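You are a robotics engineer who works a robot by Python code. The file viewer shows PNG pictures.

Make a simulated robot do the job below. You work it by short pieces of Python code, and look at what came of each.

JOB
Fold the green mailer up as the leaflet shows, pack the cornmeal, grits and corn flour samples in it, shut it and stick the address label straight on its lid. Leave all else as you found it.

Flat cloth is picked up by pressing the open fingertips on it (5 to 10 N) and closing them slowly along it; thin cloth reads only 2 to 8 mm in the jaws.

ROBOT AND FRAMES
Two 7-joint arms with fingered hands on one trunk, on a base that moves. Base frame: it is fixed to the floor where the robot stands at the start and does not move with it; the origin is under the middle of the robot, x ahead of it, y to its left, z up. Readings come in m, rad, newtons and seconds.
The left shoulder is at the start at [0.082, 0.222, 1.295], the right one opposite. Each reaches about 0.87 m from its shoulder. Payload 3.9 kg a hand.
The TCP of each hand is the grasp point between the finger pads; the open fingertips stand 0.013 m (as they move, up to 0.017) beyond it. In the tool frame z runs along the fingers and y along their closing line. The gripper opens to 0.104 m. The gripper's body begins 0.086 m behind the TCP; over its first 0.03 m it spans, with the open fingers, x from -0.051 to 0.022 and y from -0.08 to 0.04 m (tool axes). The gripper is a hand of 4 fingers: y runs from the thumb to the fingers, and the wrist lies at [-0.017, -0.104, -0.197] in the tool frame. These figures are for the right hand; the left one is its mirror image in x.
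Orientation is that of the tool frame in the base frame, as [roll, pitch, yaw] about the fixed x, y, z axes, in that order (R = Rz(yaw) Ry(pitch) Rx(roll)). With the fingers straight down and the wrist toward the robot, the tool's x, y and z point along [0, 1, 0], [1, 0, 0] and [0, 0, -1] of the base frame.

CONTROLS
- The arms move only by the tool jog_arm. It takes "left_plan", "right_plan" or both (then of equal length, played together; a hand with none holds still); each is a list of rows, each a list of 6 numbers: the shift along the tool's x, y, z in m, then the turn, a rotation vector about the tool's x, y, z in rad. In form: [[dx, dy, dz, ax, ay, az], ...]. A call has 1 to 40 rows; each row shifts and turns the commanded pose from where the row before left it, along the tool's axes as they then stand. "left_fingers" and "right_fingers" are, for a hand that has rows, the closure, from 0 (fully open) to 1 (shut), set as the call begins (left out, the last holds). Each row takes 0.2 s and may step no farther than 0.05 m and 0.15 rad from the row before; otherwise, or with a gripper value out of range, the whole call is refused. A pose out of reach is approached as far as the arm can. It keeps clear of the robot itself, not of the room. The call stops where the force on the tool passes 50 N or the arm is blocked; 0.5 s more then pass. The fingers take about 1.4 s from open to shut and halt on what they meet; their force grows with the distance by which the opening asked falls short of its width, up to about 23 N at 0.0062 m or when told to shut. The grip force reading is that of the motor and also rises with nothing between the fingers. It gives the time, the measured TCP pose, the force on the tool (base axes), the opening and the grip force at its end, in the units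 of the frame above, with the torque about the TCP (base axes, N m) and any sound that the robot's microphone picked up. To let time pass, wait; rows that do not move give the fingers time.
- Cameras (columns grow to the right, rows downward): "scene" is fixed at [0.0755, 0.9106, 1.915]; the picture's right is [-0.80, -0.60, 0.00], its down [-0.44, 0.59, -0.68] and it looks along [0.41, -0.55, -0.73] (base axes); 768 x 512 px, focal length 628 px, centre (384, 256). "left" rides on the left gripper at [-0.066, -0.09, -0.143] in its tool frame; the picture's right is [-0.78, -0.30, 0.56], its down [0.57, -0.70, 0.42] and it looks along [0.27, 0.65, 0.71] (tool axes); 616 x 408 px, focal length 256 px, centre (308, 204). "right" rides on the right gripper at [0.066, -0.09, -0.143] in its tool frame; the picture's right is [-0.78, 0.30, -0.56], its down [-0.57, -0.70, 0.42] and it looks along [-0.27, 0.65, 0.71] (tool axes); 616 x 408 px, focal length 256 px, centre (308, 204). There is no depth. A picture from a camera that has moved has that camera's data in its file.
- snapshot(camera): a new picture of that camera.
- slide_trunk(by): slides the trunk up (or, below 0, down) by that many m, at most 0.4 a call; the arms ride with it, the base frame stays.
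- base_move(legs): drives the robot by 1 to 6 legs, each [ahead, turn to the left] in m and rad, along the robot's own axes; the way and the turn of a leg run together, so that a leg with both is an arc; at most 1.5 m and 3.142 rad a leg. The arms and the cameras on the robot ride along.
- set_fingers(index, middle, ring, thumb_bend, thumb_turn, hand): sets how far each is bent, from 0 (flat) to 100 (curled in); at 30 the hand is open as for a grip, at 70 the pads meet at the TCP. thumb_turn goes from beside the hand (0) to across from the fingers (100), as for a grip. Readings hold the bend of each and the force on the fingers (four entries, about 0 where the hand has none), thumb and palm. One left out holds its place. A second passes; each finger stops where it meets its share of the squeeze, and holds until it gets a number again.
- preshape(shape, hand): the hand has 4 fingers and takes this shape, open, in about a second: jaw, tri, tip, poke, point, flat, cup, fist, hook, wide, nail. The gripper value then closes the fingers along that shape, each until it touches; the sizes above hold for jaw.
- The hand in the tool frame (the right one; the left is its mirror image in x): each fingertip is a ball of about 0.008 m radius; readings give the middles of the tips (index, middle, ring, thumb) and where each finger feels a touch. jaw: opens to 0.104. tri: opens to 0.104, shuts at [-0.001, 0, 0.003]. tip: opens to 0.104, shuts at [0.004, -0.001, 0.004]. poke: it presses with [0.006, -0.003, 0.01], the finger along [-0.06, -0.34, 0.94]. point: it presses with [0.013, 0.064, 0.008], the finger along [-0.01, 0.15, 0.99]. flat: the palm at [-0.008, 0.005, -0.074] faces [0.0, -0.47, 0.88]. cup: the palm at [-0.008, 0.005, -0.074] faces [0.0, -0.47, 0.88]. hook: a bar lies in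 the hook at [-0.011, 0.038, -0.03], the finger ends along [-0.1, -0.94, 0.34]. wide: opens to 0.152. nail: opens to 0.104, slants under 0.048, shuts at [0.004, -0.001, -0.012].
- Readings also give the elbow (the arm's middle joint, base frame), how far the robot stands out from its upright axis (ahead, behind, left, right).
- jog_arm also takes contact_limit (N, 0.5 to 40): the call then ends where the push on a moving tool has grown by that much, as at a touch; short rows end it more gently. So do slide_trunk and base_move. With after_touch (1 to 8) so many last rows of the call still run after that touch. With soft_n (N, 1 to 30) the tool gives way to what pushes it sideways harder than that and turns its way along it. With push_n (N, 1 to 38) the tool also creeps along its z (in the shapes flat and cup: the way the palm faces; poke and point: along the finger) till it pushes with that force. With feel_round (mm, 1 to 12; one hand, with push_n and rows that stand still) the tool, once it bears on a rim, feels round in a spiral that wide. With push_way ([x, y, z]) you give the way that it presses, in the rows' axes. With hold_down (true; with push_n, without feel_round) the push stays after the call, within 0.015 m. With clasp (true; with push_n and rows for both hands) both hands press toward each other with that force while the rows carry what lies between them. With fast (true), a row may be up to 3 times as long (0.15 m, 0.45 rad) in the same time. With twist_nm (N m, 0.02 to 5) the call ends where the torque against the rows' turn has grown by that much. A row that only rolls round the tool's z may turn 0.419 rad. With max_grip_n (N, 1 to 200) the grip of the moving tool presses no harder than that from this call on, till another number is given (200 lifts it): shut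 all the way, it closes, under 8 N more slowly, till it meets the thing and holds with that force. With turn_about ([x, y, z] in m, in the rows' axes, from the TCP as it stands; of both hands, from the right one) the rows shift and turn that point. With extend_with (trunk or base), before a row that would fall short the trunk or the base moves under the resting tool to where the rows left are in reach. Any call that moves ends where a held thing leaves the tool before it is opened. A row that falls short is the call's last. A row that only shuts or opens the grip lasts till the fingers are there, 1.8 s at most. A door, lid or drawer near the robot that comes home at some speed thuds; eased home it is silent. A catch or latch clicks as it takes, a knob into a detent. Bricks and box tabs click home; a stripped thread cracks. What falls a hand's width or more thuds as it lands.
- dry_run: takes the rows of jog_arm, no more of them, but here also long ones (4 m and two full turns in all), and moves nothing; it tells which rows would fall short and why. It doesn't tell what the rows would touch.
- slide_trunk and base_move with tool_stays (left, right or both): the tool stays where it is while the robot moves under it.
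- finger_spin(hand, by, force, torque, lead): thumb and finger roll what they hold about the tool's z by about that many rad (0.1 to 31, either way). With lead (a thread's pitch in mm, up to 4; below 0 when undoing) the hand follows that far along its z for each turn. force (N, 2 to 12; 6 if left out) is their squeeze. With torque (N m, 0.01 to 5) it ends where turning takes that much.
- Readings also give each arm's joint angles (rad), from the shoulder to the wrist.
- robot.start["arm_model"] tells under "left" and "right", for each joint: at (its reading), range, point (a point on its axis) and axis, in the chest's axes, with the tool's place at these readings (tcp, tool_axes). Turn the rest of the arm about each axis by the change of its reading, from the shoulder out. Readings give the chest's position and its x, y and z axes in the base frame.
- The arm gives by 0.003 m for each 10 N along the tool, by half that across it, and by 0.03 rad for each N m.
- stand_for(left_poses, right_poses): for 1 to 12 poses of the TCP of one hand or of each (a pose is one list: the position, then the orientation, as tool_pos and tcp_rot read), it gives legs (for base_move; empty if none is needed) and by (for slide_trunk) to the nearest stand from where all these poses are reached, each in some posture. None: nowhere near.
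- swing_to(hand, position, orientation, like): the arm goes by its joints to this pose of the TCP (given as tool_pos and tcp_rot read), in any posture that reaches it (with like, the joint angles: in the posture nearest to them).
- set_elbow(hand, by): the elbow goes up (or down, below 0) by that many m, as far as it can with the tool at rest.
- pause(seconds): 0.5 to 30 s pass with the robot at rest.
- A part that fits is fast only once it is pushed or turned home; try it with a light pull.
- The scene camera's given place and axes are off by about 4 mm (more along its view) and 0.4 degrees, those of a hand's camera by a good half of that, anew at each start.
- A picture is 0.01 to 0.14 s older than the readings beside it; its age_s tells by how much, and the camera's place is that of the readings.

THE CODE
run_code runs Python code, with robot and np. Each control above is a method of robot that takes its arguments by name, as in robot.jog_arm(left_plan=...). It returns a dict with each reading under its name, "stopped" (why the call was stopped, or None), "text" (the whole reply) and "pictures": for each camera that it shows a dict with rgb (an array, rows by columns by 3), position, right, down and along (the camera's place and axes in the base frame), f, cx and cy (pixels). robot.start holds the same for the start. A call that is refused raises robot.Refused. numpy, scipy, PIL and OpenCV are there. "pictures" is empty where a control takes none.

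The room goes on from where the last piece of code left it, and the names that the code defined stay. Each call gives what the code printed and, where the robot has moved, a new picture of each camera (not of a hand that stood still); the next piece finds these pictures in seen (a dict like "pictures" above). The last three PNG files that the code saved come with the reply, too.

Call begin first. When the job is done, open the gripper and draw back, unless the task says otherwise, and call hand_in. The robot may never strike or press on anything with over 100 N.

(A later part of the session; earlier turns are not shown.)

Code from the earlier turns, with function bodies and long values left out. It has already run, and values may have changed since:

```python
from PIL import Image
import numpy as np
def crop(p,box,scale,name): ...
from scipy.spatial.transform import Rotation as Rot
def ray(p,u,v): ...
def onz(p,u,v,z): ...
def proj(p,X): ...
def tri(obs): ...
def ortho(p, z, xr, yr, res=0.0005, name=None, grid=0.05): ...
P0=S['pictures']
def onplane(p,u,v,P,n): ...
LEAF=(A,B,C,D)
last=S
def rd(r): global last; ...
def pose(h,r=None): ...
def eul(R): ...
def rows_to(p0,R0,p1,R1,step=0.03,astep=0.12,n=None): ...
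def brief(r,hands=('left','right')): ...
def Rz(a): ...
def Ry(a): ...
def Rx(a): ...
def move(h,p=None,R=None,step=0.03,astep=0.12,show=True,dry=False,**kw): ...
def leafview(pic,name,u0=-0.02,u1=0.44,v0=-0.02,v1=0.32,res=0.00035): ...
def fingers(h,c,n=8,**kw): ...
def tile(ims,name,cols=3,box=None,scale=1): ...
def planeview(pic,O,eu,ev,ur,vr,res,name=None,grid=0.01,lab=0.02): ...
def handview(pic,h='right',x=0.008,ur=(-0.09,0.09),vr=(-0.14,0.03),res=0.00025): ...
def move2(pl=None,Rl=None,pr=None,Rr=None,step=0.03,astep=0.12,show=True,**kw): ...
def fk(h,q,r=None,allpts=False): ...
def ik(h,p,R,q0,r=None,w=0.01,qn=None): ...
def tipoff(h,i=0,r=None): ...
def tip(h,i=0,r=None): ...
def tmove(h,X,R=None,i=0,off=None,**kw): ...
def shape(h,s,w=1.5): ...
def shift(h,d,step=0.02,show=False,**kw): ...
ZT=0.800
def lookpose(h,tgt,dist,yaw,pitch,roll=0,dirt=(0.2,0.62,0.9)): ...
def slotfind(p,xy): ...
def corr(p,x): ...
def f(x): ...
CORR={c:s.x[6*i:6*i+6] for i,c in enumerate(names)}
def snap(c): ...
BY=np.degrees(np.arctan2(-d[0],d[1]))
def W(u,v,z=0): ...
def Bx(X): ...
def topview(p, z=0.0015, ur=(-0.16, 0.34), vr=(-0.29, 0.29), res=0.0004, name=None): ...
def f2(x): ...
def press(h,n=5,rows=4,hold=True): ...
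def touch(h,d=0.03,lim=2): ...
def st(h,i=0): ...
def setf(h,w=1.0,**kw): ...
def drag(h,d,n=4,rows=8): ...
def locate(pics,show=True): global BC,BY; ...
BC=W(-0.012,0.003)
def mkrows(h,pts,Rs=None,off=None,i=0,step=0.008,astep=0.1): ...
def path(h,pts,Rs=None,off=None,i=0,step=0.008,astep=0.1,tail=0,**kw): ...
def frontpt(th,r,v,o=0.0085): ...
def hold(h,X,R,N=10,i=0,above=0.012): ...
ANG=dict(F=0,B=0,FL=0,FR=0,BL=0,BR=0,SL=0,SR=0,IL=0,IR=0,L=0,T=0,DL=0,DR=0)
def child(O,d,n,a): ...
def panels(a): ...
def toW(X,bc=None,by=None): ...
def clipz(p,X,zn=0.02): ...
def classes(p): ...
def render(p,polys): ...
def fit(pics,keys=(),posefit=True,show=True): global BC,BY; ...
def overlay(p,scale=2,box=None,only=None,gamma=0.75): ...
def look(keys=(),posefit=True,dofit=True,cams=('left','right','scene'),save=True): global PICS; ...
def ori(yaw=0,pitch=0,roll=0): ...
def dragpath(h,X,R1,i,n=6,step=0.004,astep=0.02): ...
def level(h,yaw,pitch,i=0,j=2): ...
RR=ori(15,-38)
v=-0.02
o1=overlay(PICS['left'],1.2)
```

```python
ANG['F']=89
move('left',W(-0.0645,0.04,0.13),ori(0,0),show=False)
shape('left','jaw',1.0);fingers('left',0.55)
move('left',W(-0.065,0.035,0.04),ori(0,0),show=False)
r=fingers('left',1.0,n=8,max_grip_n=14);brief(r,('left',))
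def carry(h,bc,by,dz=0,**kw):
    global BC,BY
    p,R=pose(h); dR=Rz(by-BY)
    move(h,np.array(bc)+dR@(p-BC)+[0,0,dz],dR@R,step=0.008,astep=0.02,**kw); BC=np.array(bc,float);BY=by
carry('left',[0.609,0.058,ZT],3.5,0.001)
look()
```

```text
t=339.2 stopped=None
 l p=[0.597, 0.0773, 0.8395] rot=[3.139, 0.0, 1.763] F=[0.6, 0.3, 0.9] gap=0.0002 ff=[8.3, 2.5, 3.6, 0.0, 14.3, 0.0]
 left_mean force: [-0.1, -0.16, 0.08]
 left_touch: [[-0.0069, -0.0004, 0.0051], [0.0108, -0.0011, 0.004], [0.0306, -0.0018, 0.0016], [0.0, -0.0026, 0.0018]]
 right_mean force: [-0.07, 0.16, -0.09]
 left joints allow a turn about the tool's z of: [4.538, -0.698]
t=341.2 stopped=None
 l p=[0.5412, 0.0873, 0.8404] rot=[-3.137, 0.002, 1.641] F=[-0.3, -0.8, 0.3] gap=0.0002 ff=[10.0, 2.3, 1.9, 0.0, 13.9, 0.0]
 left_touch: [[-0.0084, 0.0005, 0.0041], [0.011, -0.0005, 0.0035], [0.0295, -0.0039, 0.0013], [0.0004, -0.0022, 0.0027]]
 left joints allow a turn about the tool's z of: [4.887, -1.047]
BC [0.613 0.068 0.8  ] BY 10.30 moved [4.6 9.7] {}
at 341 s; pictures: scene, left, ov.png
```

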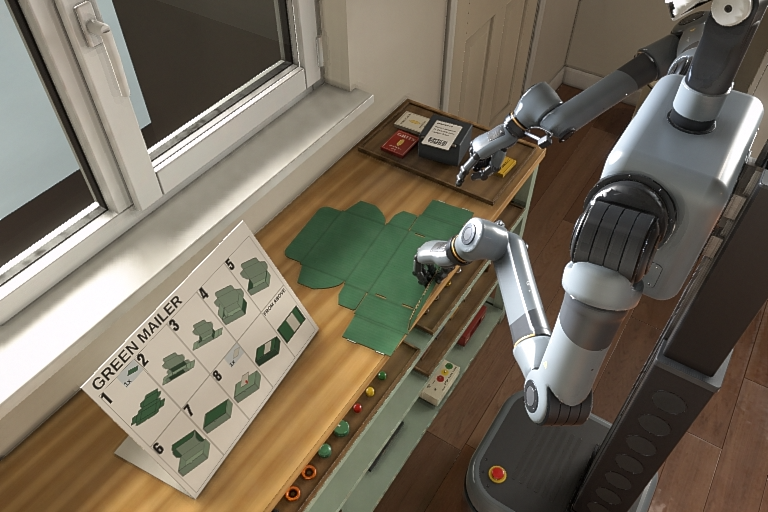

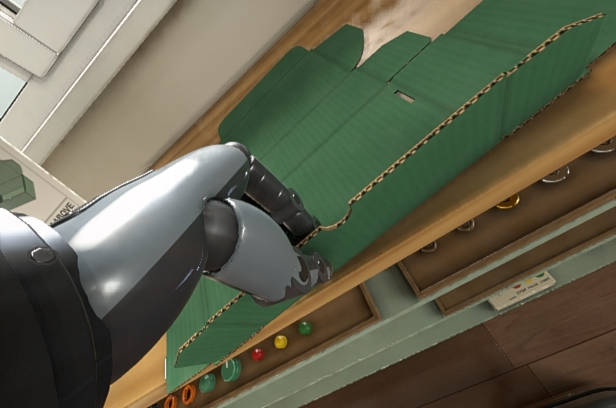

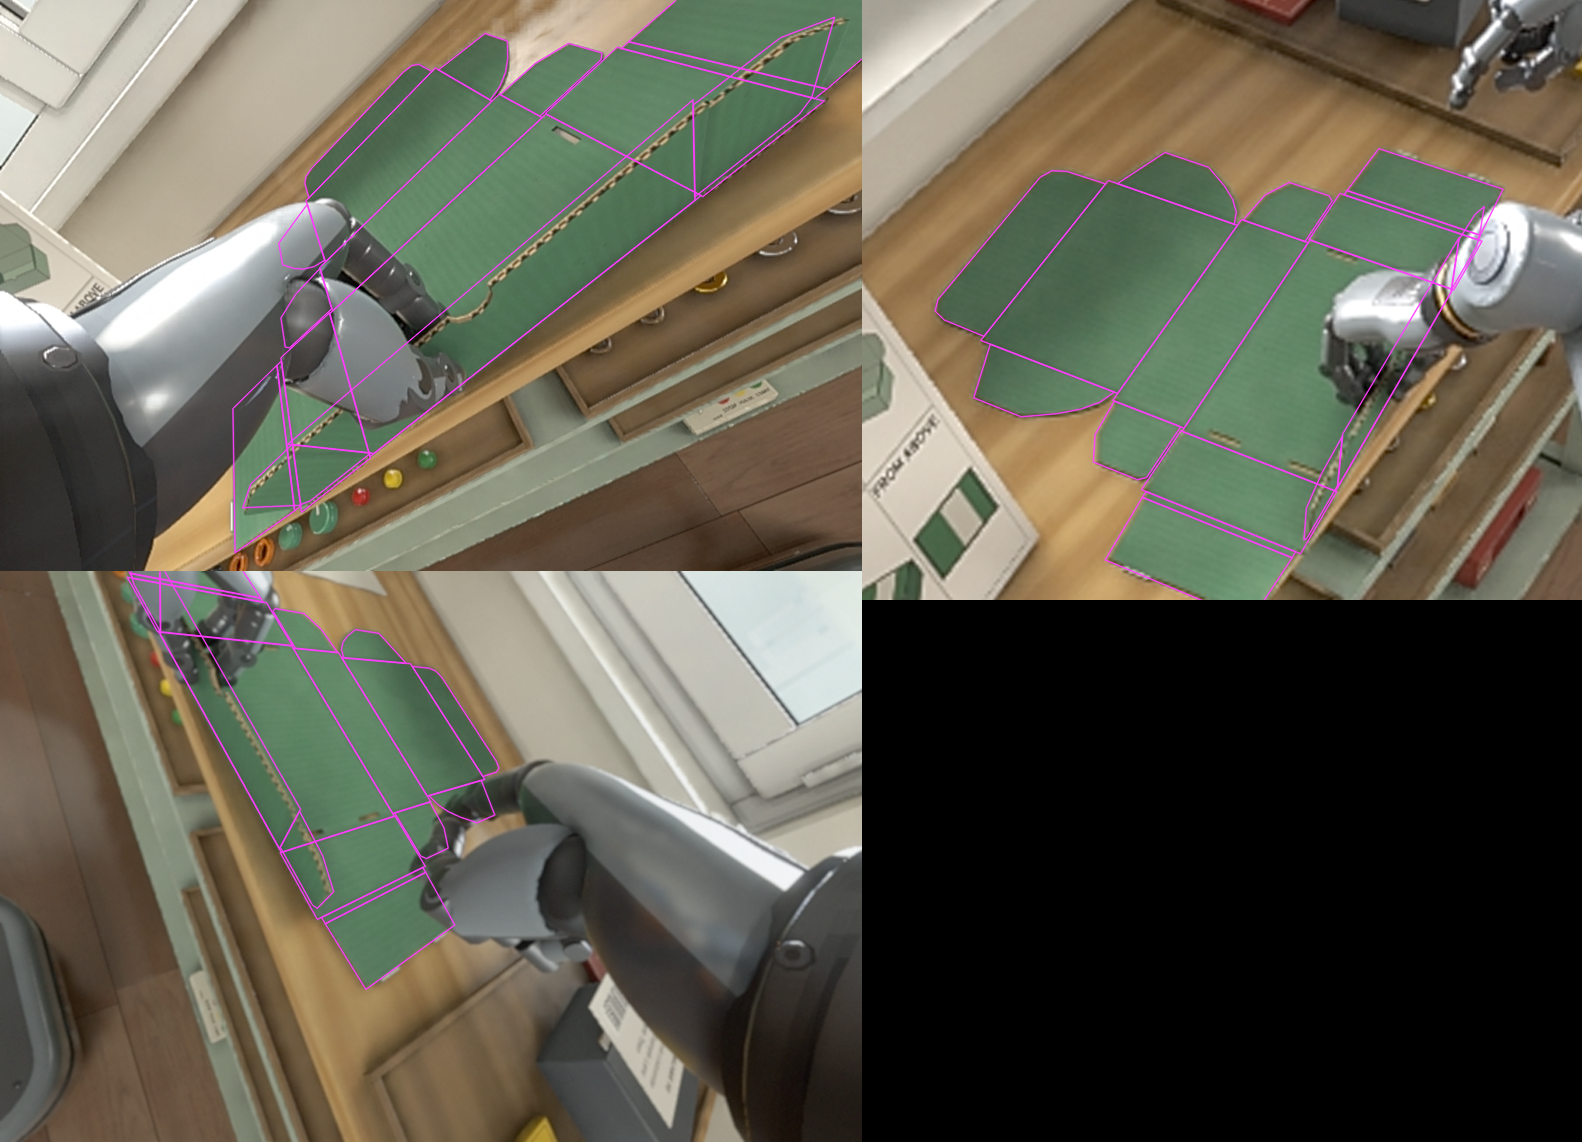

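```python
for k in range(3):
    if abs(BY-3.5)<1.0: break
    carry('left',[0.611,0.058,ZT],3.5,show=False)
    look(save=False,cams=('scene','right'));brief(last,('left',))
look()
```

```text
BC [0.6115 0.062  0.8   ] BY 7.50 moved [0.7 4. ] {}
t=342.9 stopped=None
 l p=[0.5422, 0.0872, 0.8413] rot=[3.139, 0.002, 1.521] F=[-0.3, 0.8, 0.4] gap=0.0002 ff=[10.4, 2.1, 1.0, 0.0, 13.4, 0.0]
 left_touch: [[-0.0077, 0.0017, 0.005], [0.0101, -0.0012, 0.0045], [0.0277, -0.0049, 0.0007], [-0.0005, -0.0037, 0.0021]]
 left joints allow a turn about the tool's z of: [4.712, -1.047]
BC [0.6105 0.058  0.8   ] BY 3.50 moved [-0.5  0. ] {}
t=343.9 stopped=None
 l p=[0.5442, 0.0877, 0.8402] rot=[3.141, -0.002, 1.452] F=[0.2, 0.0, 0.1] gap=0.0002 ff=[11.4, 1.9, 1.0, 0.0, 14.3, 0.0]
 left_touch: [[-0.0075, 0.0023, 0.0046], [0.0101, -0.0005, 0.0038], [0.0278, -0.0058, 0.0009], [-0.0003, -0.0037, 0.0028]]
 left joints allow a turn about the tool's z of: [4.712, -1.222]
BC [0.6105 0.058  0.8   ] BY 3.50 moved [0. 0.] {}
at 344 s; pictures: scene, left, ov.png
```

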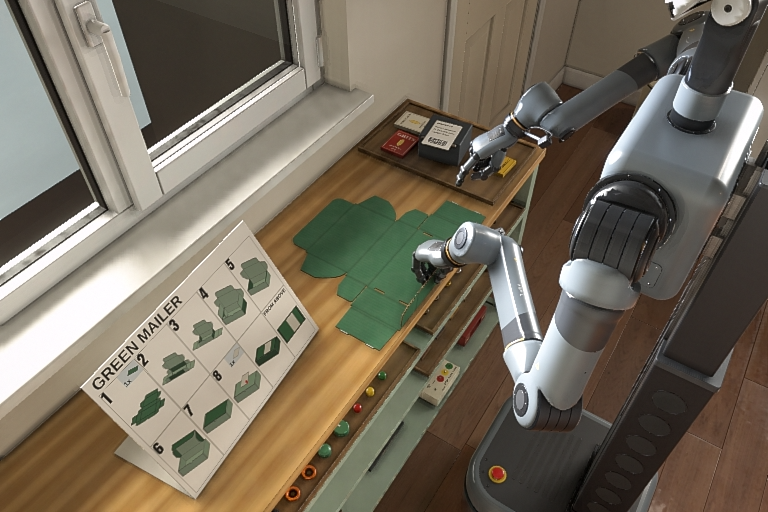

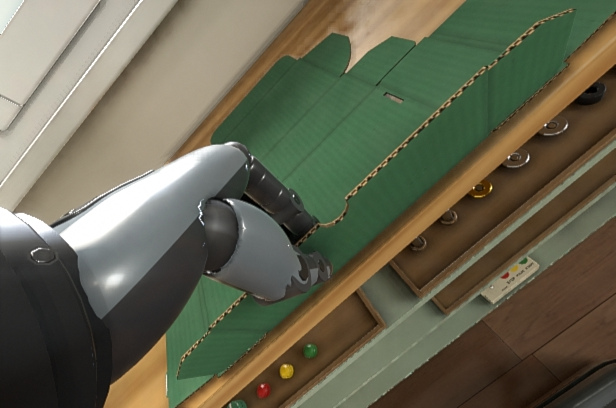

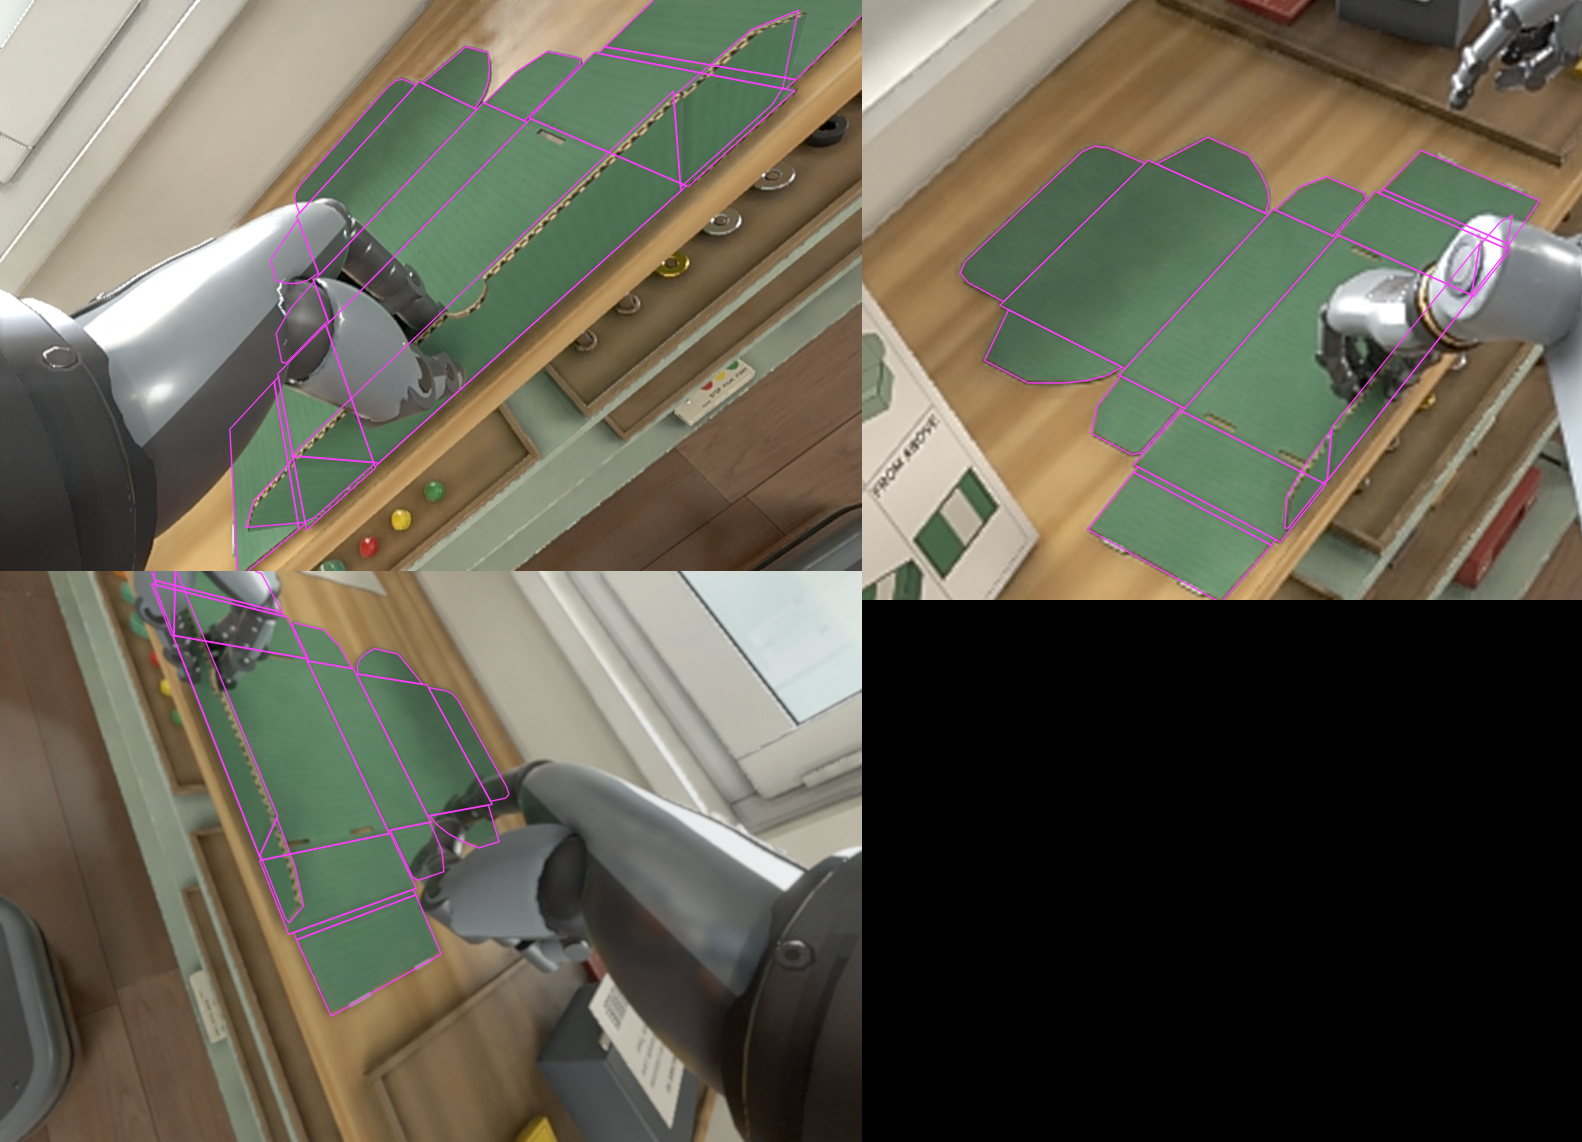

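```python
fingers('left',0.5,n=5)
shift('left',[0,0,0.12])
move('right',[0.45,-0.42,1.05],ori(10,0),show=False)
shape('left','fist',0.5)
TP=[]
for tgt,dist,yaw,pitch in [((0.88,-0.38,0.83),0.36,-20,-5),((0.86,-0.38,0.83),0.34,-50,5),((0.70,-0.38,0.82),0.34,-60,0)]:
    p,R=lookpose('left',tgt,dist,yaw,pitch)
    q,e1,e2=ik('left',p,R,last['left_joint angles']);print(np.round(p,3),np.round(q,2),round(e1,3),round(e2,3))
```

```text
[ 0.799 -0.22   0.968] [ 1.42 -0.35 -1.48  0.39  0.87 -0.76  1.02] 0.001 0.004
[ 0.892 -0.229  0.971] [ 1.51 -0.24 -1.6   0.37  1.55 -0.5   0.16] 0.069 0.255
[ 0.751 -0.227  0.952] [ 1.23 -0.32 -0.78  0.54  0.81 -0.87 -0.13] 0.0 0.001
at 353 s; pictures: scene, right, left
```

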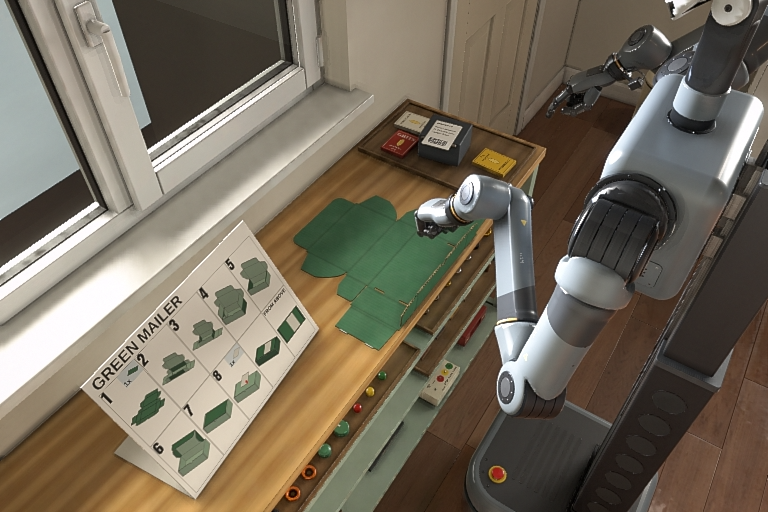

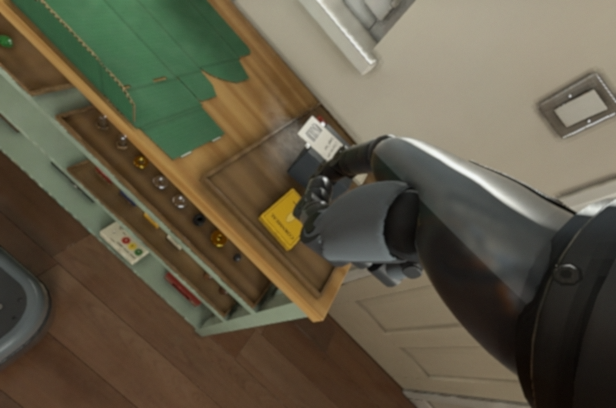

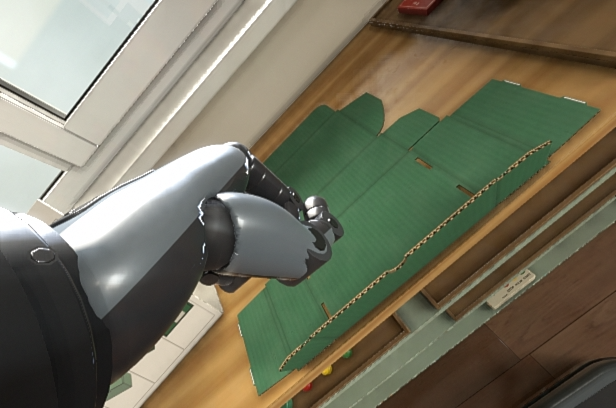

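```python
move2([0.58,0.12,1.08],ori(-10,0),[0.50,-0.5,1.12],ori(0,0),show=False)
r=rd(robot.base_move(legs=[[0.08,0]]));print(r['stopped'],r['robot x, y, heading'])
r=rd(robot.slide_trunk(by=-0.08));print(r['stopped'],r['chest position']);brief(r)
for tgt,dist,yaw,pitch in [((0.88,-0.38,0.83),0.36,-20,-5),((0.86,-0.38,0.83),0.40,-50,-10),((0.72,-0.38,0.82),0.38,-60,-5)]:
    p,R=lookpose('left',tgt,dist,yaw,pitch)
    q,e1,e2=ik('left',p,R,last['left_joint angles']);print(np.round(p,3),np.round(q,2),round(e1,3),round(e2,3))
    move('left',p,R,show=False);rd(robot.pause(seconds=0.5));print(last['stopped'],last['left_tool_pos']);TP.append(snap('left'))
TP.append(snap('scene'))
tile(TP[:3],'a.png',2,(300,0,616,300),2.5)
```

```text
None [0.2068, 0.0098, 0.059]
None [0.2077, 0.0079, 1.2104]
t=357.0 stopped=None
 l p=[0.6311, 0.0987, 0.9029] rot=[3.141, -0.002, 1.448] F=[-0.2, 0.8, 0.2] gap=0.0000 ff=[0.0, 0.0, 0.0, 0.0, 0.1, 0.0]
 r p=[0.5467, -0.3868, 0.9584] rot=[-3.14, 0.003, 1.859] F=[-0.3, 0.6, 0.3] gap=0.0962 ff=[0.0, 0.0, 0.1, 0.0, 0.1, 0.0]
[ 0.799 -0.22   0.968] [ 1.   -0.3  -0.83  1.09  0.06 -1.33  0.87] 0.0 0.0
None [0.7988, -0.2197, 0.9694]
[ 0.848 -0.167  0.985] [ 1.2   0.2  -1.07  1.31  0.81 -0.91  0.46] 0.0 0.0
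None [0.8487, -0.1664, 0.983]
[ 0.757 -0.192  0.974] [ 1.18  0.23 -1.14  1.53  0.87 -1.    0.46] 0.0 0.0
None [0.7571, -0.1931, 0.9726]
at 364 s; pictures: scene, right, left, a.png
```

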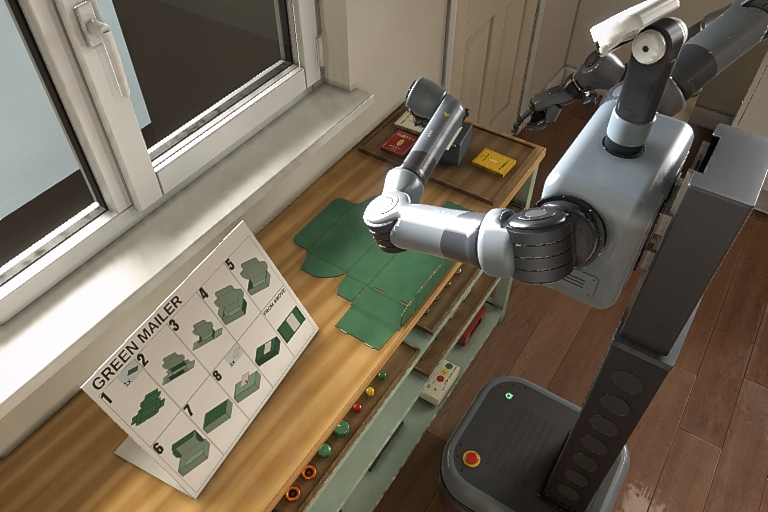

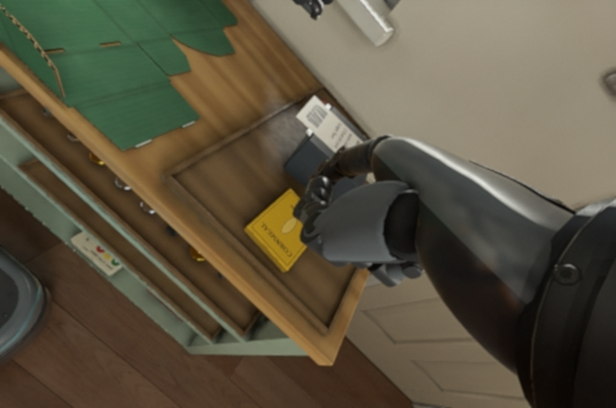

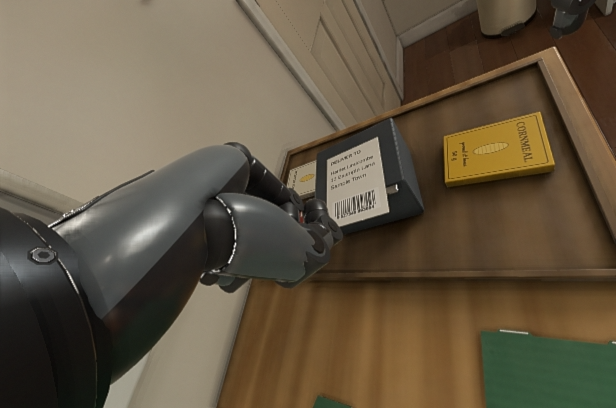

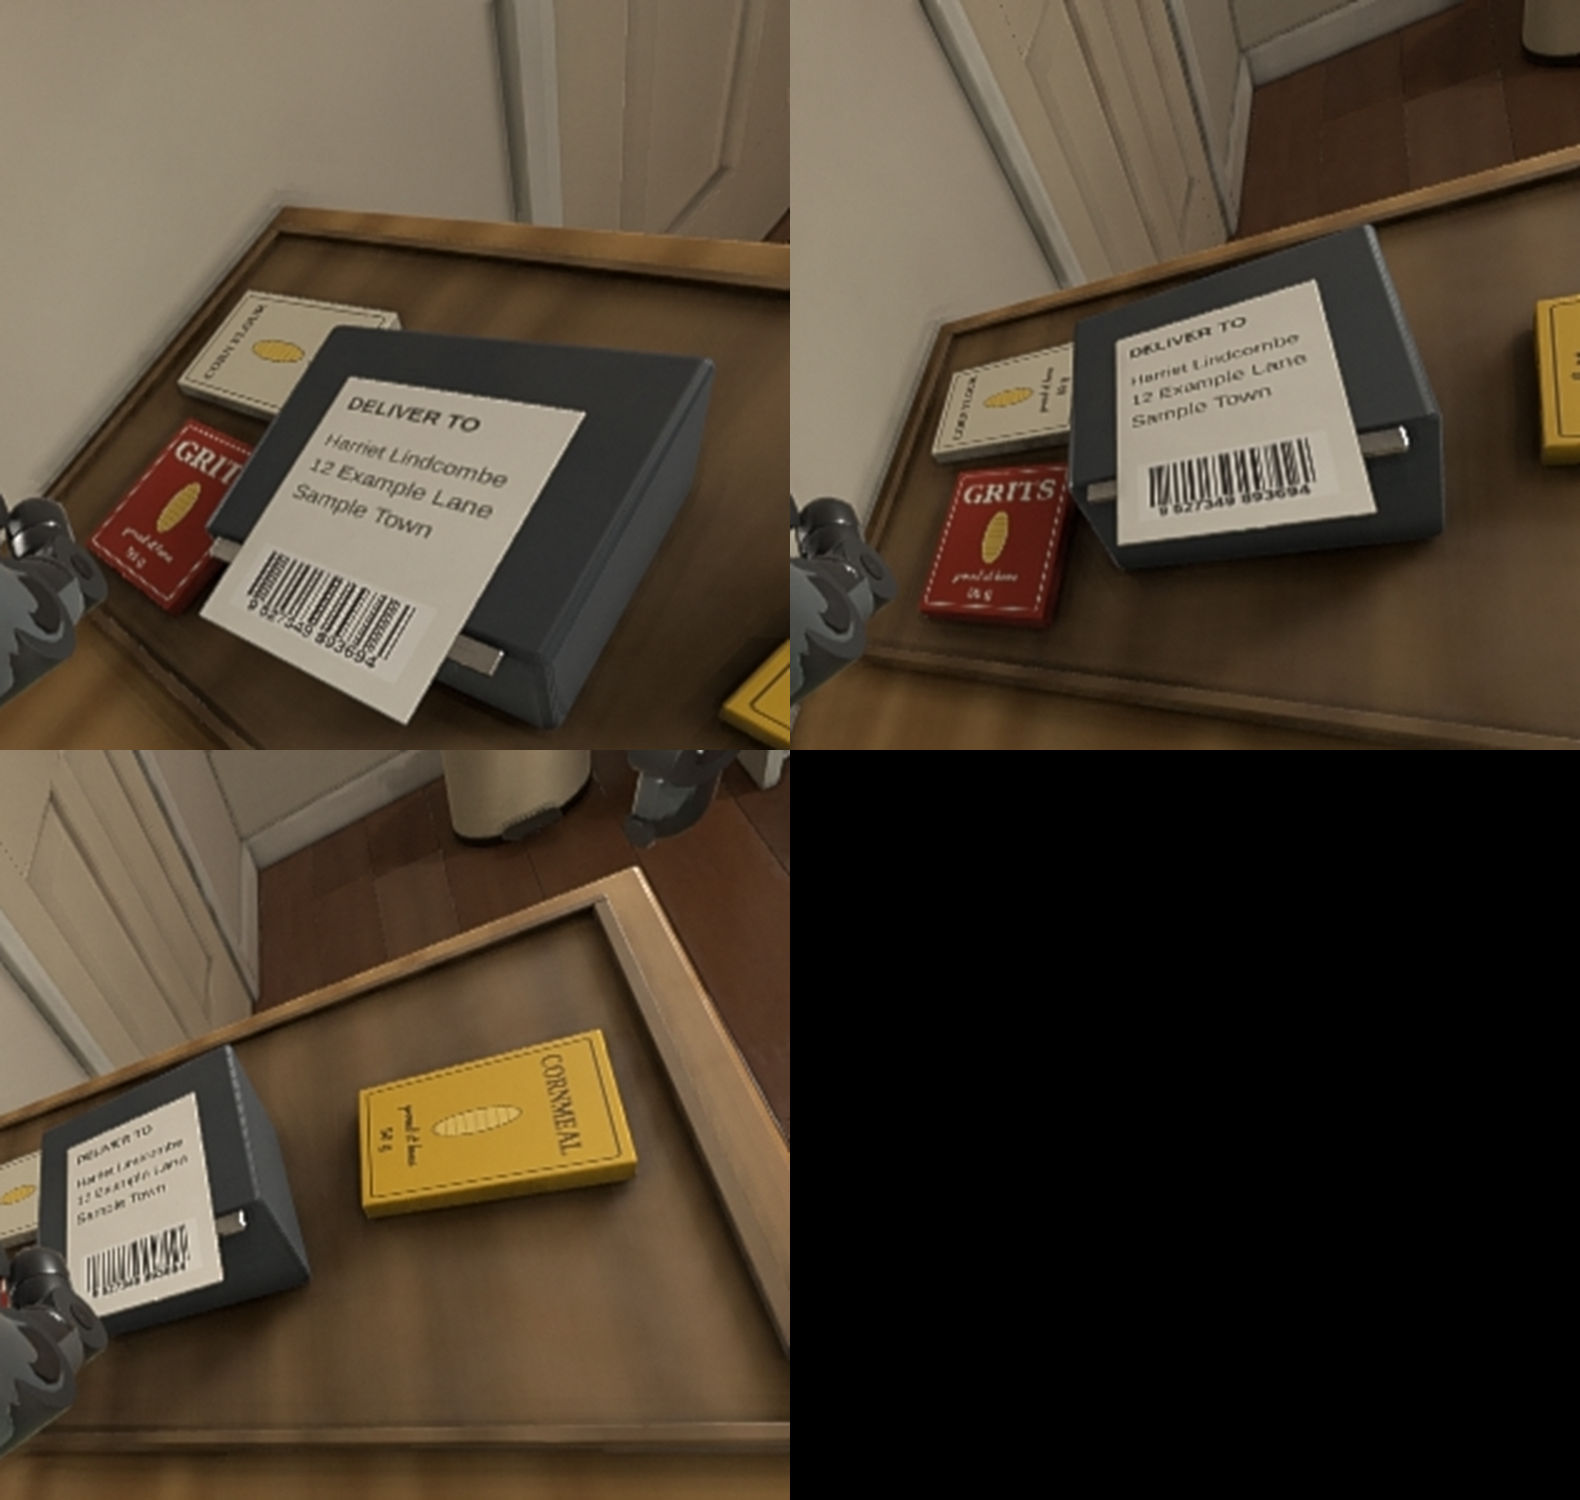

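```python
def t0_(x,y): return (TP[0],300+(x+.5)/2.5-.5,(y+.5)/2.5-.5)
def t1_(x,y): return (TP[1],300+(x-790+.5)/2.5-.5,(y+.5)/2.5-.5)
def t2_(x,y): return (TP[2],300+(x+.5)/2.5-.5,(y-750+.5)/2.5-.5)
sc0=corr(P0['scene'],CORR['scene'])
def sb(x,y): return (sc0,260+(x+.5)/4-.5,80+(y+.5)/4-.5)
pts={'labTL':[t0_(347,377),t1_(1116,340),t2_(69,1145),sb(709,161)],'labTR':[t0_(585,412),t1_(1315,280),t2_(193,1093),sb(811,187)],
'labBR':[t0_(406,723),t1_(1377,513),t2_(223,1279),sb(753,284)],'labBL':[t0_(200,611),t1_(1118,544),sb(645,253)],
'dTL':[t0_(332,326),t1_(1077,324),sb(692,138)],'dTR':[t0_(713,360),t1_(1371,225),t2_(229,1046),sb(851,181)],'dBR':[t0_(553,665),t1_(1440,412),t2_(261,1200)],
'dbot':[t0_(553,727),t1_(1445,532),t2_(310,1279),sb(795,343)],
'gr1':[t0_(190,420),t1_(960,470),sb(555,198)],'gr2':[t0_(88,548),t1_(920,612),sb(484,271)],'gr3':[t0_(168,606),t1_(1047,619),sb(571,303)],
'cf1':[t0_(248,292),t1_(950,372),sb(587,124)],'cf2':[t0_(178,382),t1_(932,454),sb(536,176)],
'tray1':[t0_(282,208),t1_(941,324),sb(591,76)]}
TR={}
for k,o in pts.items():
    X,e=tri(o);TR[k]=X;print(k,np.round(X,4),np.round(np.abs(e).max(),1))
print(last['right_joint angles'],last['left_joint angles'])
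_move=move
def chk(h,p,R):
    p1,R1=pose(h);e=np.linalg.norm(p1-p);a=np.linalg.norm(Rot.from_matrix(R1@R.T).as_rotvec())
    if last['stopped'] or e>0.006 or a>0.04: print('!!',h,'err %.4f %.3f'%(e,a),last['stopped']); return False
    return True
def move(h,p=None,R=None,step=0.03,astep=0.12,show=False,dry=False,strict=True,**kw):
    p0,R0=pose(h);p=p0 if p is None else np.array(p,float); R=R0 if R is None else R
    r=_move(h,p,R,step,astep,show,dry,**kw)
    if not dry and not chk(h,p,R) and strict and 'contact_limit' not in kw: raise RuntimeError('move fell short')
    return r
```

```text
labTL [ 0.8407 -0.3685  0.8856] 1.3
labTR [ 0.7684 -0.3866  0.8826] 1.2
labBR [ 0.7442 -0.2755  0.8801] 0.9
labBL [ 0.8196 -0.2593  0.8809] 0.5
dTL [ 0.8673 -0.389   0.8818] 0.6
dTR [ 0.754  -0.4187  0.8769] 1.0
dBR [ 0.7303 -0.3128  0.881 ] 2.3
dbot [ 0.7294 -0.3117  0.812 ] 1.6
gr1 [ 0.952  -0.3421  0.8203] 0.9
gr2 [ 0.9443 -0.2438  0.8178] 1.4
gr3 [ 0.8724 -0.2506  0.8186] 1.4
cf1 [ 0.9882 -0.4307  0.8223] 1.9
cf2 [ 0.9828 -0.3599  0.8172] 0.4
tray1 [ 1.0397 -0.5111  0.8028] 0.7
[0.935, 2.559, -1.887, 2.395, -0.382, 0.216, 1.768] [1.185, 0.23, -1.148, 1.532, 0.864, -0.998, 0.464]
at 364 s; pictures: none, as the robot has not moved
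```

```python
def arc3(Pb,T,L,k,bulge):
    d=np.linalg.norm(T-Pb)
    def pts(a):
        an=np.array([0,a,a*(1+k)]);return np.cumsum(np.c_[np.cos(an),np.sin(an)]*np.array(L)[:,None],0)
    As=np.linspace(0,1.7,60);ds=np.array([np.linalg.norm(pts(a)[-1]) for a in As]);a=As[np.argmin(abs(ds-d))]
    Q=pts(a);e=Q[-1]/np.linalg.norm(Q[-1]);nq=np.array([e[1],-e[0]])
    ex=(T-Pb)/d;b=bulge(ex);b=b-(b@ex)*ex;b/=np.linalg.norm(b)
    return [Pb]+[Pb+ex*(q@e)*d/np.linalg.norm(Q[-1])+b*(q@nq) for q in Q]
def handsph(h,tips=None):
    tips=np.array(last[h+'_fingertips'] if tips is None else tips,float).copy()
    if h=='left': tips[:,0]*=-1
    S_=[]
    def cap(a,b,r,l,n=3):
        for t in np.linspace(0,1,n): S_.append((np.array(a)*(1-t)+np.array(b)*t,r,l))
    for i,(m,L,nm) in enumerate([((0.010,0.030,-0.077),(.045,.026,.015),'idx'),((-0.011,0.034,-0.076),(.048,.029,.016),'mid'),((-0.032,0.029,-0.077),(.044,.027,.015),'rng')]):
        J=arc3(np.array(m),tips[i],L,0.7,lambda e:np.cross(e,[1,0,0]))
        cap(J[0],J[1],0.0095,nm+'1',4);cap(J[1],J[2],0.0085,nm+'2');S_.append(((J[2]+J[3])/2,0.008,nm+'3'));S_.append((J[3],0.008,nm+'T'))
    J=arc3(np.array([0.005,-0.028,-0.097]),tips[3],(.05,.033,.021),1.2,lambda e:np.array([0.15,-1,0.6]))
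    cap(J[0],J[1],0.014,'th1',4);cap(J[1],J[2],0.0095,'th2');S_.append(((J[2]+J[3])/2,0.0085,'th3'));S_.append((J[3],0.0085,'thT'))
    for x in (0.008,-0.013,-0.035): cap((x,0.022,-0.085),(x*0.7-0.004,-0.04,-0.117),0.015,'palm',5)
    cap((-0.015,-0.055,-0.128),(-0.017,-0.075,-0.15),0.033,'cuff',2);S_.append((np.array([-0.017,-0.104,-0.197]),0.052,'wrist'))
    S_.append((np.array([0.066,-0.09,-0.143]),0.018,'cam'))
    C_=np.array([s[0] for s in S_])
    if h=='left': C_[:,0]*=-1
    return C_,np.array([s[1] for s in S_]),[s[2] for s in S_]
def polydist(X,poly):
    n=np.cross(poly[1]-poly[0],poly[2]-poly[1]);n/=np.linalg.norm(n)
    a=poly;b=np.roll(poly,-1,0);e=b-a
    t=np.clip(np.einsum('ijk,jk->ij',X[:,None]-a,e)/(e*e).sum(1),0,1)
    de=np.linalg.norm(X[:,None]-a-t[...,None]*e,axis=2).min(1)
    s=np.einsum('ijk,jk->ij',X[:,None]-a,np.cross(n,e));ins=(s>=0).all(1)|(s<=0).all(1)
    return np.where(ins,abs((X-a[0])@n),de)
def boxdist(X,c,half,yaw):
    Y=abs((X-np.array(c))@Rz(yaw))-np.array(half);return np.linalg.norm(np.maximum(Y,0),axis=1)+np.minimum(Y.max(1),0)
def envd(X):
    return {'table':boxdist(X,[0.76,0.4,0.6],[0.25,0.95,0.2],3.5),'stand':boxdist(X,[0.7985,-0.351,0.84],[0.059,0.055,0.042],14),
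      'label':boxdist(X,[0.793,-0.322,0.882],[0.039,0.058,0.002],13),'tray':boxdist(X,[0.82,-0.37,0.80],[0.225,0.145,0.012],3),
      'sill':boxdist(X,[1.04,0.5,0.985],[0.11,0.745,0.02],3.5),'wall':boxdist(X,[1.115,0,1],[0.1,2,1],3.5),
      'leaf':polydist(X,np.array([LEAF[0],LEAF[1],LEAF[3],LEAF[2]]))}
def armsph(h,p,R,q=None,tips=None,sph=None):
    C_,r_,l_=sph or handsph(h,tips);X=p+C_@R.T
    if q is not None:
        pts=fk(h,q,allpts=True)[2];w=p+R@np.array([0.017 if h=='left' else -0.017,-0.104,-0.197]);el=pts[3]
        E=[w+(el-w)*t for t in np.linspace(0.15,1,7)]+[el+(pts[1]-el)*t for t in (0.3,0.6)]
        X=np.r_[X,E];r_=np.r_[r_,[0.04]*5+[0.055]*4];l_=l_+['fore']*6+['elbow']+['upper']*2
    return X,r_,l_
def clear(h,p,R,ang=None,q=None,tips=None,other=None,skip=(),top=4,sph=None,thr=0.03):
    X,r_,l_=armsph(h,p,R,q,tips,sph);D=envd(X)
    P,_=panels({**ANG,**(ang or {})})
    for k,v in P.items(): D[k]=polydist(X,toW(v))-0.001
    if other is not None:
        D['other']=(np.linalg.norm(X[:,None]-other[0],axis=2)-other[1]).min(1)
    m=np.array([0 if not any(l.startswith(s) for s in skip) else 1 for l in l_])*9
    out=[(float((d-r_+m).min()),k,l_[int(np.argmin(d-r_+m))]) for k,d in D.items()]
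    return ' '.join('%s-%s:%d'%(k,l,round(d*1000)) for d,k,l in sorted(out)[:top] if d<thr)
def cur(h): return armsph(h,*pose(h),q=last[h+'_joint angles'])
def swing(h,p,R,qn=None):
    qn=np.array([0.3,0.9,-0.7,2.0,0.4,-1.0,0.8]) if qn is None else qn
    q,e1,e2=ik(h,np.array(p),R,qn);q0=np.array(last[h+'_joint angles'])
    print('q',np.round(q,2),round(e1,4),[clear(h,*fk(h,q0+(q-q0)*s),q=q0+(q-q0)*s,top=1,thr=0.06) for s in np.linspace(0,1,7)])
    r=rd(robot.swing_to(hand=h,position=list(map(float,p)),orientation=eul(R),like=q.tolist()));chk(h,np.array(p),R);print(last[h+'_joint angles'])
move('left',[0.68,0.2,1.0],ori(-20,0))
move('right',[0.66,-0.36,1.05],ori(10,0))
swing('right',[0.72,-0.25,1.03],ori(15,0))
```

```text
q [ 0.06  1.1   0.05  2.36  1.01 -1.4   0.46] 0.0 ['', '', '', '', '', '', '']
[0.059, 1.108, 0.049, 2.361, 1.009, -1.389, 0.461]
at 373 s; pictures: scene, right, left
```

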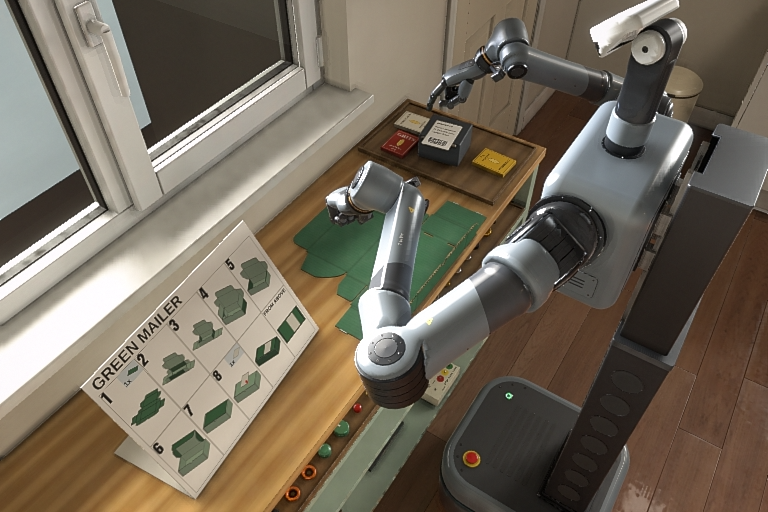

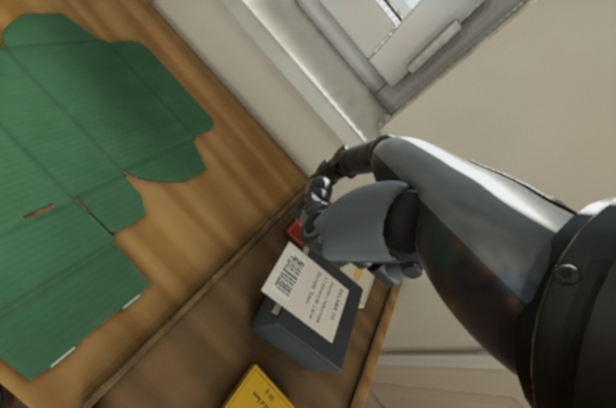

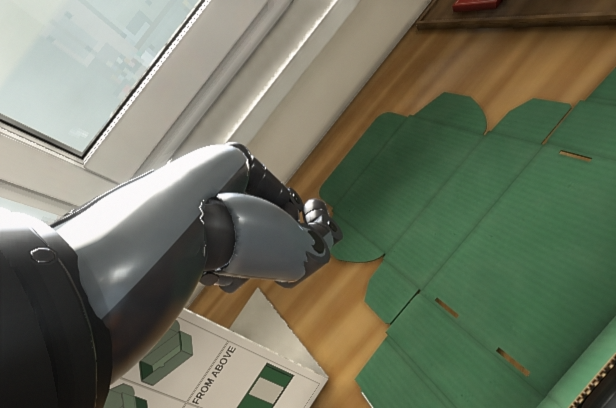

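```python
shape('left','point',1.5);shape('right','hook',2.0);print(last['right_fingertips'])
look(save=False)
for uu,vv,yaw,pi in [(0.015,0.14,-90,0),(0.0,0.14,-90,0),(0.0,0.14,-90,-10),(0.0,0.15,-90,10),(0.01,0.15,-80,0)]:
    R=ori(yaw,pi);p=W(uu,vv,0.0105)-R@tipoff('left');q,e1,e2=ik('left',p,R,last['left_joint angles'])
    print(uu,vv,yaw,pi,np.round(q,2),round(e1,3),round(e2,3),[clear('left',p,R,dict(B=b,L=25,T=7),q,skip=('idxT','idx3','idx2'),top=3) for b in (100,123)])
def backpt(th,v,L=25,T=7,d=0.016,o=0.0085):
    P,FR=panels({**ANG,'B':th,'L':L,'T':T});O,dd,n,_=FR['T'];X=O+dd*(0.055-d)-n*o;return W(X[0],v,X[2])
q=np.array(last['right_joint angles'])
for th,L,yaw,pi in [(0,0,10,0),(10,10,10,0),(30,25,10,0),(60,25,15,10),(90,25,25,25),(123,25,30,35)]:
    R=ori(yaw,pi);p=backpt(th,0.06,L,L*0.28)-R@tipoff('right',1);q,e1,e2=ik('right',p,R,q)
    print(th,np.round(p,3),np.round(q,2),round(e1,3),round(e2,3),clear('right',p,R,dict(B=th,L=L,T=L*0.28),q,skip=('midT','mid3')))
```

```text
[[0.0096, 0.0341, -0.0156], [-0.0107, 0.0367, -0.0096], [-0.033, 0.0326, -0.0153], [0.05, 0.0476, -0.0411]]
BC [0.609  0.0575 0.8   ] BY 3.10 moved [-1.5 -0.4] {}
0.015 0.14 -90 0 [ 0.18  1.13 -0.5   2.    1.61 -1.13 -1.07] 0.0 0.0 ['BL-rng1:5 DL-palm:9 SL-thT:27', 'BL-mid1:-2 DL-idx1:10 SL-thT:27']
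0.0 0.14 -90 0 [ 0.14  1.16 -0.49  2.05  1.61 -1.11 -1.06] 0.0 0.0 ['BL-rng1:9 DL-palm:9 SL-thT:27', 'DL-idx1:4 BL-mid1:6 SL-thT:27']
0.0 0.14 -90 -10 [ 0.02  0.99 -0.31  1.93  1.7  -1.22 -1.25] 0.0 0.0 ['BL-rng1:12 IL-th2:17 table-th2:19', 'BL-mid1:10 DL-idx1:13 IL-th2:17']
0.0 0.15 -90 10 [ 0.29  1.28 -0.67  2.14  1.49 -1.08 -0.87] 0.0 0.0 ['DL-palm:2 BL-rng1:13', 'DL-idx1:3 BL-mid1:10']
0.01 0.15 -80 0 [ 0.07  1.23 -0.47  2.1   1.58 -0.96 -0.92] 0.0 0.0 ['DL-palm:21 BL-rng1:22 ML-thT:27', 'DL-idx1:14 BL-idx1:14 ML-thT:27']
0 [0.858 0.135 0.783] [ 0.8  -0.   -0.9   0.95  0.13 -0.99  0.92] 0.0 0.0 table-mid2:-12 T-idx3:-9 L-idxT:24
10 [0.85  0.135 0.852] [ 0.8   0.05 -0.84  1.19  0.16 -1.2   0.87] 0.0 0.0 T-idxT:-8 L-idxT:27
30 [0.783 0.131 0.955] [ 0.75  0.09 -0.79  1.62  0.14 -1.58  0.87] 0.0 0.0 T-idxT:-9
60 [0.68  0.122 1.016] [ 0.8   0.12 -0.8   1.94  0.38 -1.96  0.94] 0.0 0.0 T-idxT:-7
90 [0.566 0.109 1.021] [ 1.04  0.39 -0.96  2.19  1.06 -1.96  1.29] 0.0 0.0 T-idxT:-4 L-mid2:25
123 [0.463 0.101 0.957] [ 0.93  0.34 -1.16  2.3   1.08 -1.96  1.41] 0.0 0.0 T-mid2:0 L-mid2:17
at 379 s; pictures: scene, right
```

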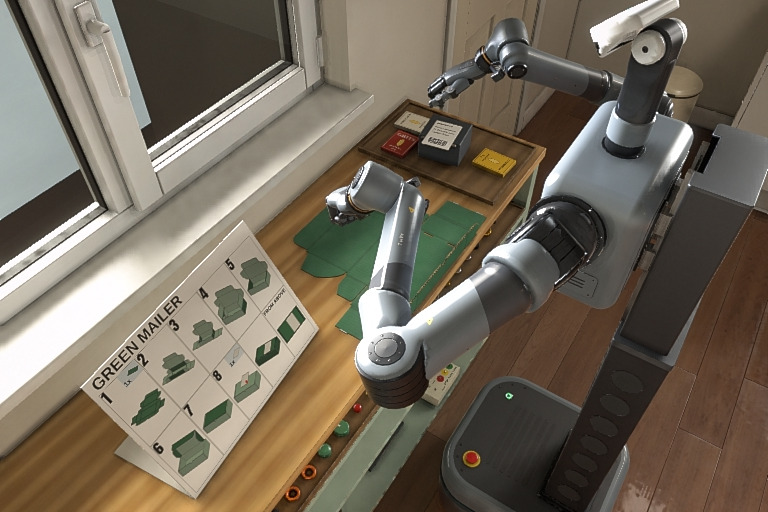

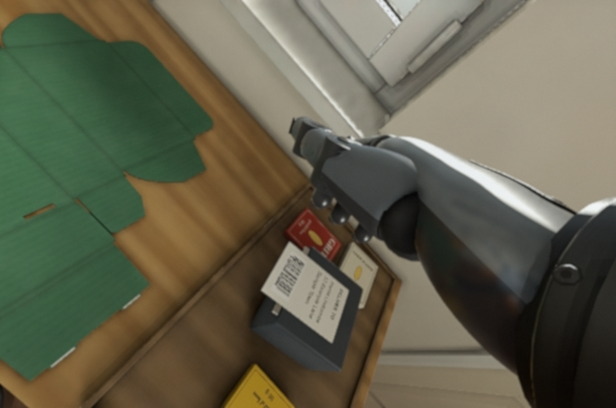

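```python
def go(h,X,R,i=0,ang=None,via=None,step=0.03,skip=(),force=False,off=None,**kw):
    """move fingertip i to X (through via points), with a clearance check on the way"""
    off=tipoff(h,i) if off is None else np.array(off)
    for Y in (via or [])+[X]:
        p0,R0=pose(h);p=np.array(Y)-R@off;q=np.array(last[h+'_joint angles']);sph=handsph(h)
        oth=cur('left' if h=='right' else 'right');rv=Rot.from_matrix(R0.T@R).as_rotvec()
        n=max(2,int(max(np.linalg.norm(p-p0)/0.02,np.linalg.norm(rv)/0.15)))
        for s in np.linspace(0,1,n+1)[1:]:
            Rs=R0@Rot.from_rotvec(rv*s).as_matrix();ps=p0+(p-p0)*s
            q,e1,e2=ik(h,ps,Rs,q)
            c=clear(h,ps,Rs,ang,q,other=oth,skip=skip,sph=sph,thr=0.001)
            if c or e1>0.003 or e2>0.02:
                print('  warn s=%.2f'%s,c,round(e1,3),round(e2,3))
                if not force: raise RuntimeError('not clear')
        r=move(h,p,R,step=step,**kw)
    return r
RL=ori(-80,0)
go('left',W(0.01,0.145,0.04),RL,via=[W(0.01,0.145,0.12)])
hold('left',W(0.01,0.145,0),RL,10)
RR=ori(0,0)
go('right',W(0.33,0.055,0.025),RR,i=1,via=[W(0.25,0.0,0.12),W(0.33,0.055,0.07)])
touch('right');st('right',1);print(last['right_touch'] if 'right_touch' in last else None,last['right_fingertips'])
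```

```text
l tip [0.009  0.1452 0.0081] F [-0.81, 2.66, 9.99] ff [10.0, 0.0, 0.0, 0.0, 0.1, 0.0] None
r tip [0.3308 0.0539 0.0074] F [-0.7, 1.0, 2.0] ff [0.0, 2.0, 0.0, 0.1, 0.1, 0.1] stopped in row 11 (right hand): the force on the tool changed by as much as was asked; the commanded pose now lies on the row's line, as far along as the tool got
[None, [-0.012, 0.0331, -0.0019], None, None] [[0.0096, 0.0341, -0.0156], [-0.0107, 0.0367, -0.0096], [-0.033, 0.0326, -0.0153], [0.05, 0.0476, -0.0411]]
at 398 s; pictures: scene, right, left
```

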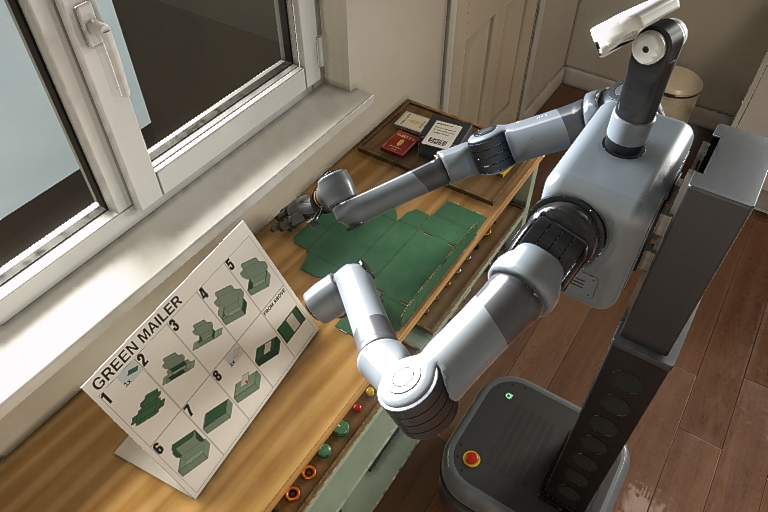

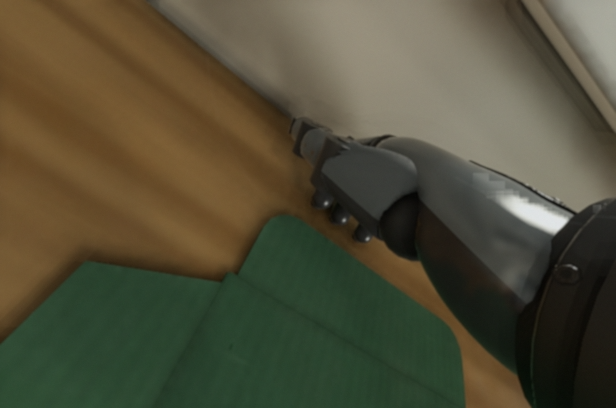

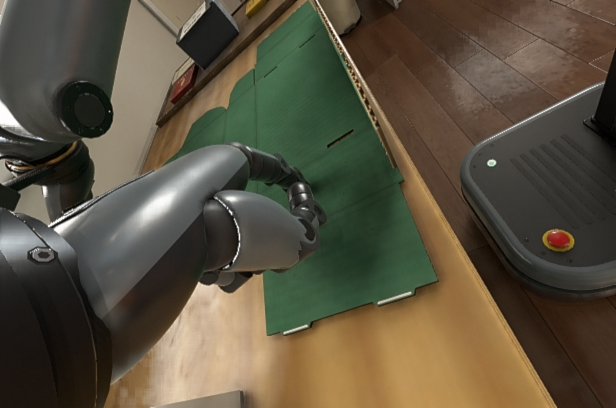

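```python
for k in range(6):
    R=pose('right')[1];d=Rz(BY)@np.array([-0.014 if k==0 else -0.003,0,0]);n=4 if k==0 else 2
    r=rd(robot.jog_arm(right_plan=[list(R.T@d/n)+[0,0,0]]*n+[[0]*6]*3,push_n=2,push_way=list(R.T@[0,0,-1]),hold_down=True))
    st('right',1);print('   ',last.get('right_touch'),last['left_mean force'])
    if last['right_mean force'][0]>3: break
crop(snap('right'),(220,130,420,300),5,'a.png')
```

```text
r tip [0.3175 0.053  0.0079] F [0.67, 0.05, 1.97] ff [0.0, 2.0, 0.1, 0.0, 0.0, 0.0] None
    [None, [-0.0109, 0.0327, -0.0019], None, None] [-0.33, 1.09, 2.83]
r tip [0.3138 0.0536 0.0071] F [1.28, 0.23, 2.36] ff [0.0, 1.8, 0.0, 0.0, 0.0, 0.0] None
    [None, [-0.0112, 0.0332, -0.0029], None, None] [-0.34, 0.99, 2.19]
r tip [0.3155 0.0516 0.0067] F [2.79, 0.43, 2.49] ff [0.0, 3.5, 0.0, 0.0, 0.0, 0.1] None
    [None, [-0.0115, 0.0334, -0.0036], None, None] [-0.86, -0.14, 1.52]
r tip [0.3113 0.0526 0.0081] F [3.22, -0.58, 2.45] ff [0.0, 3.9, 0.0, 0.0, 0.0, 0.0] None
    [None, [-0.0109, 0.033, -0.0049], None, None] [-1.3, 0.69, 2.92]
at 403 s; pictures: scene, right, left, a.png
```

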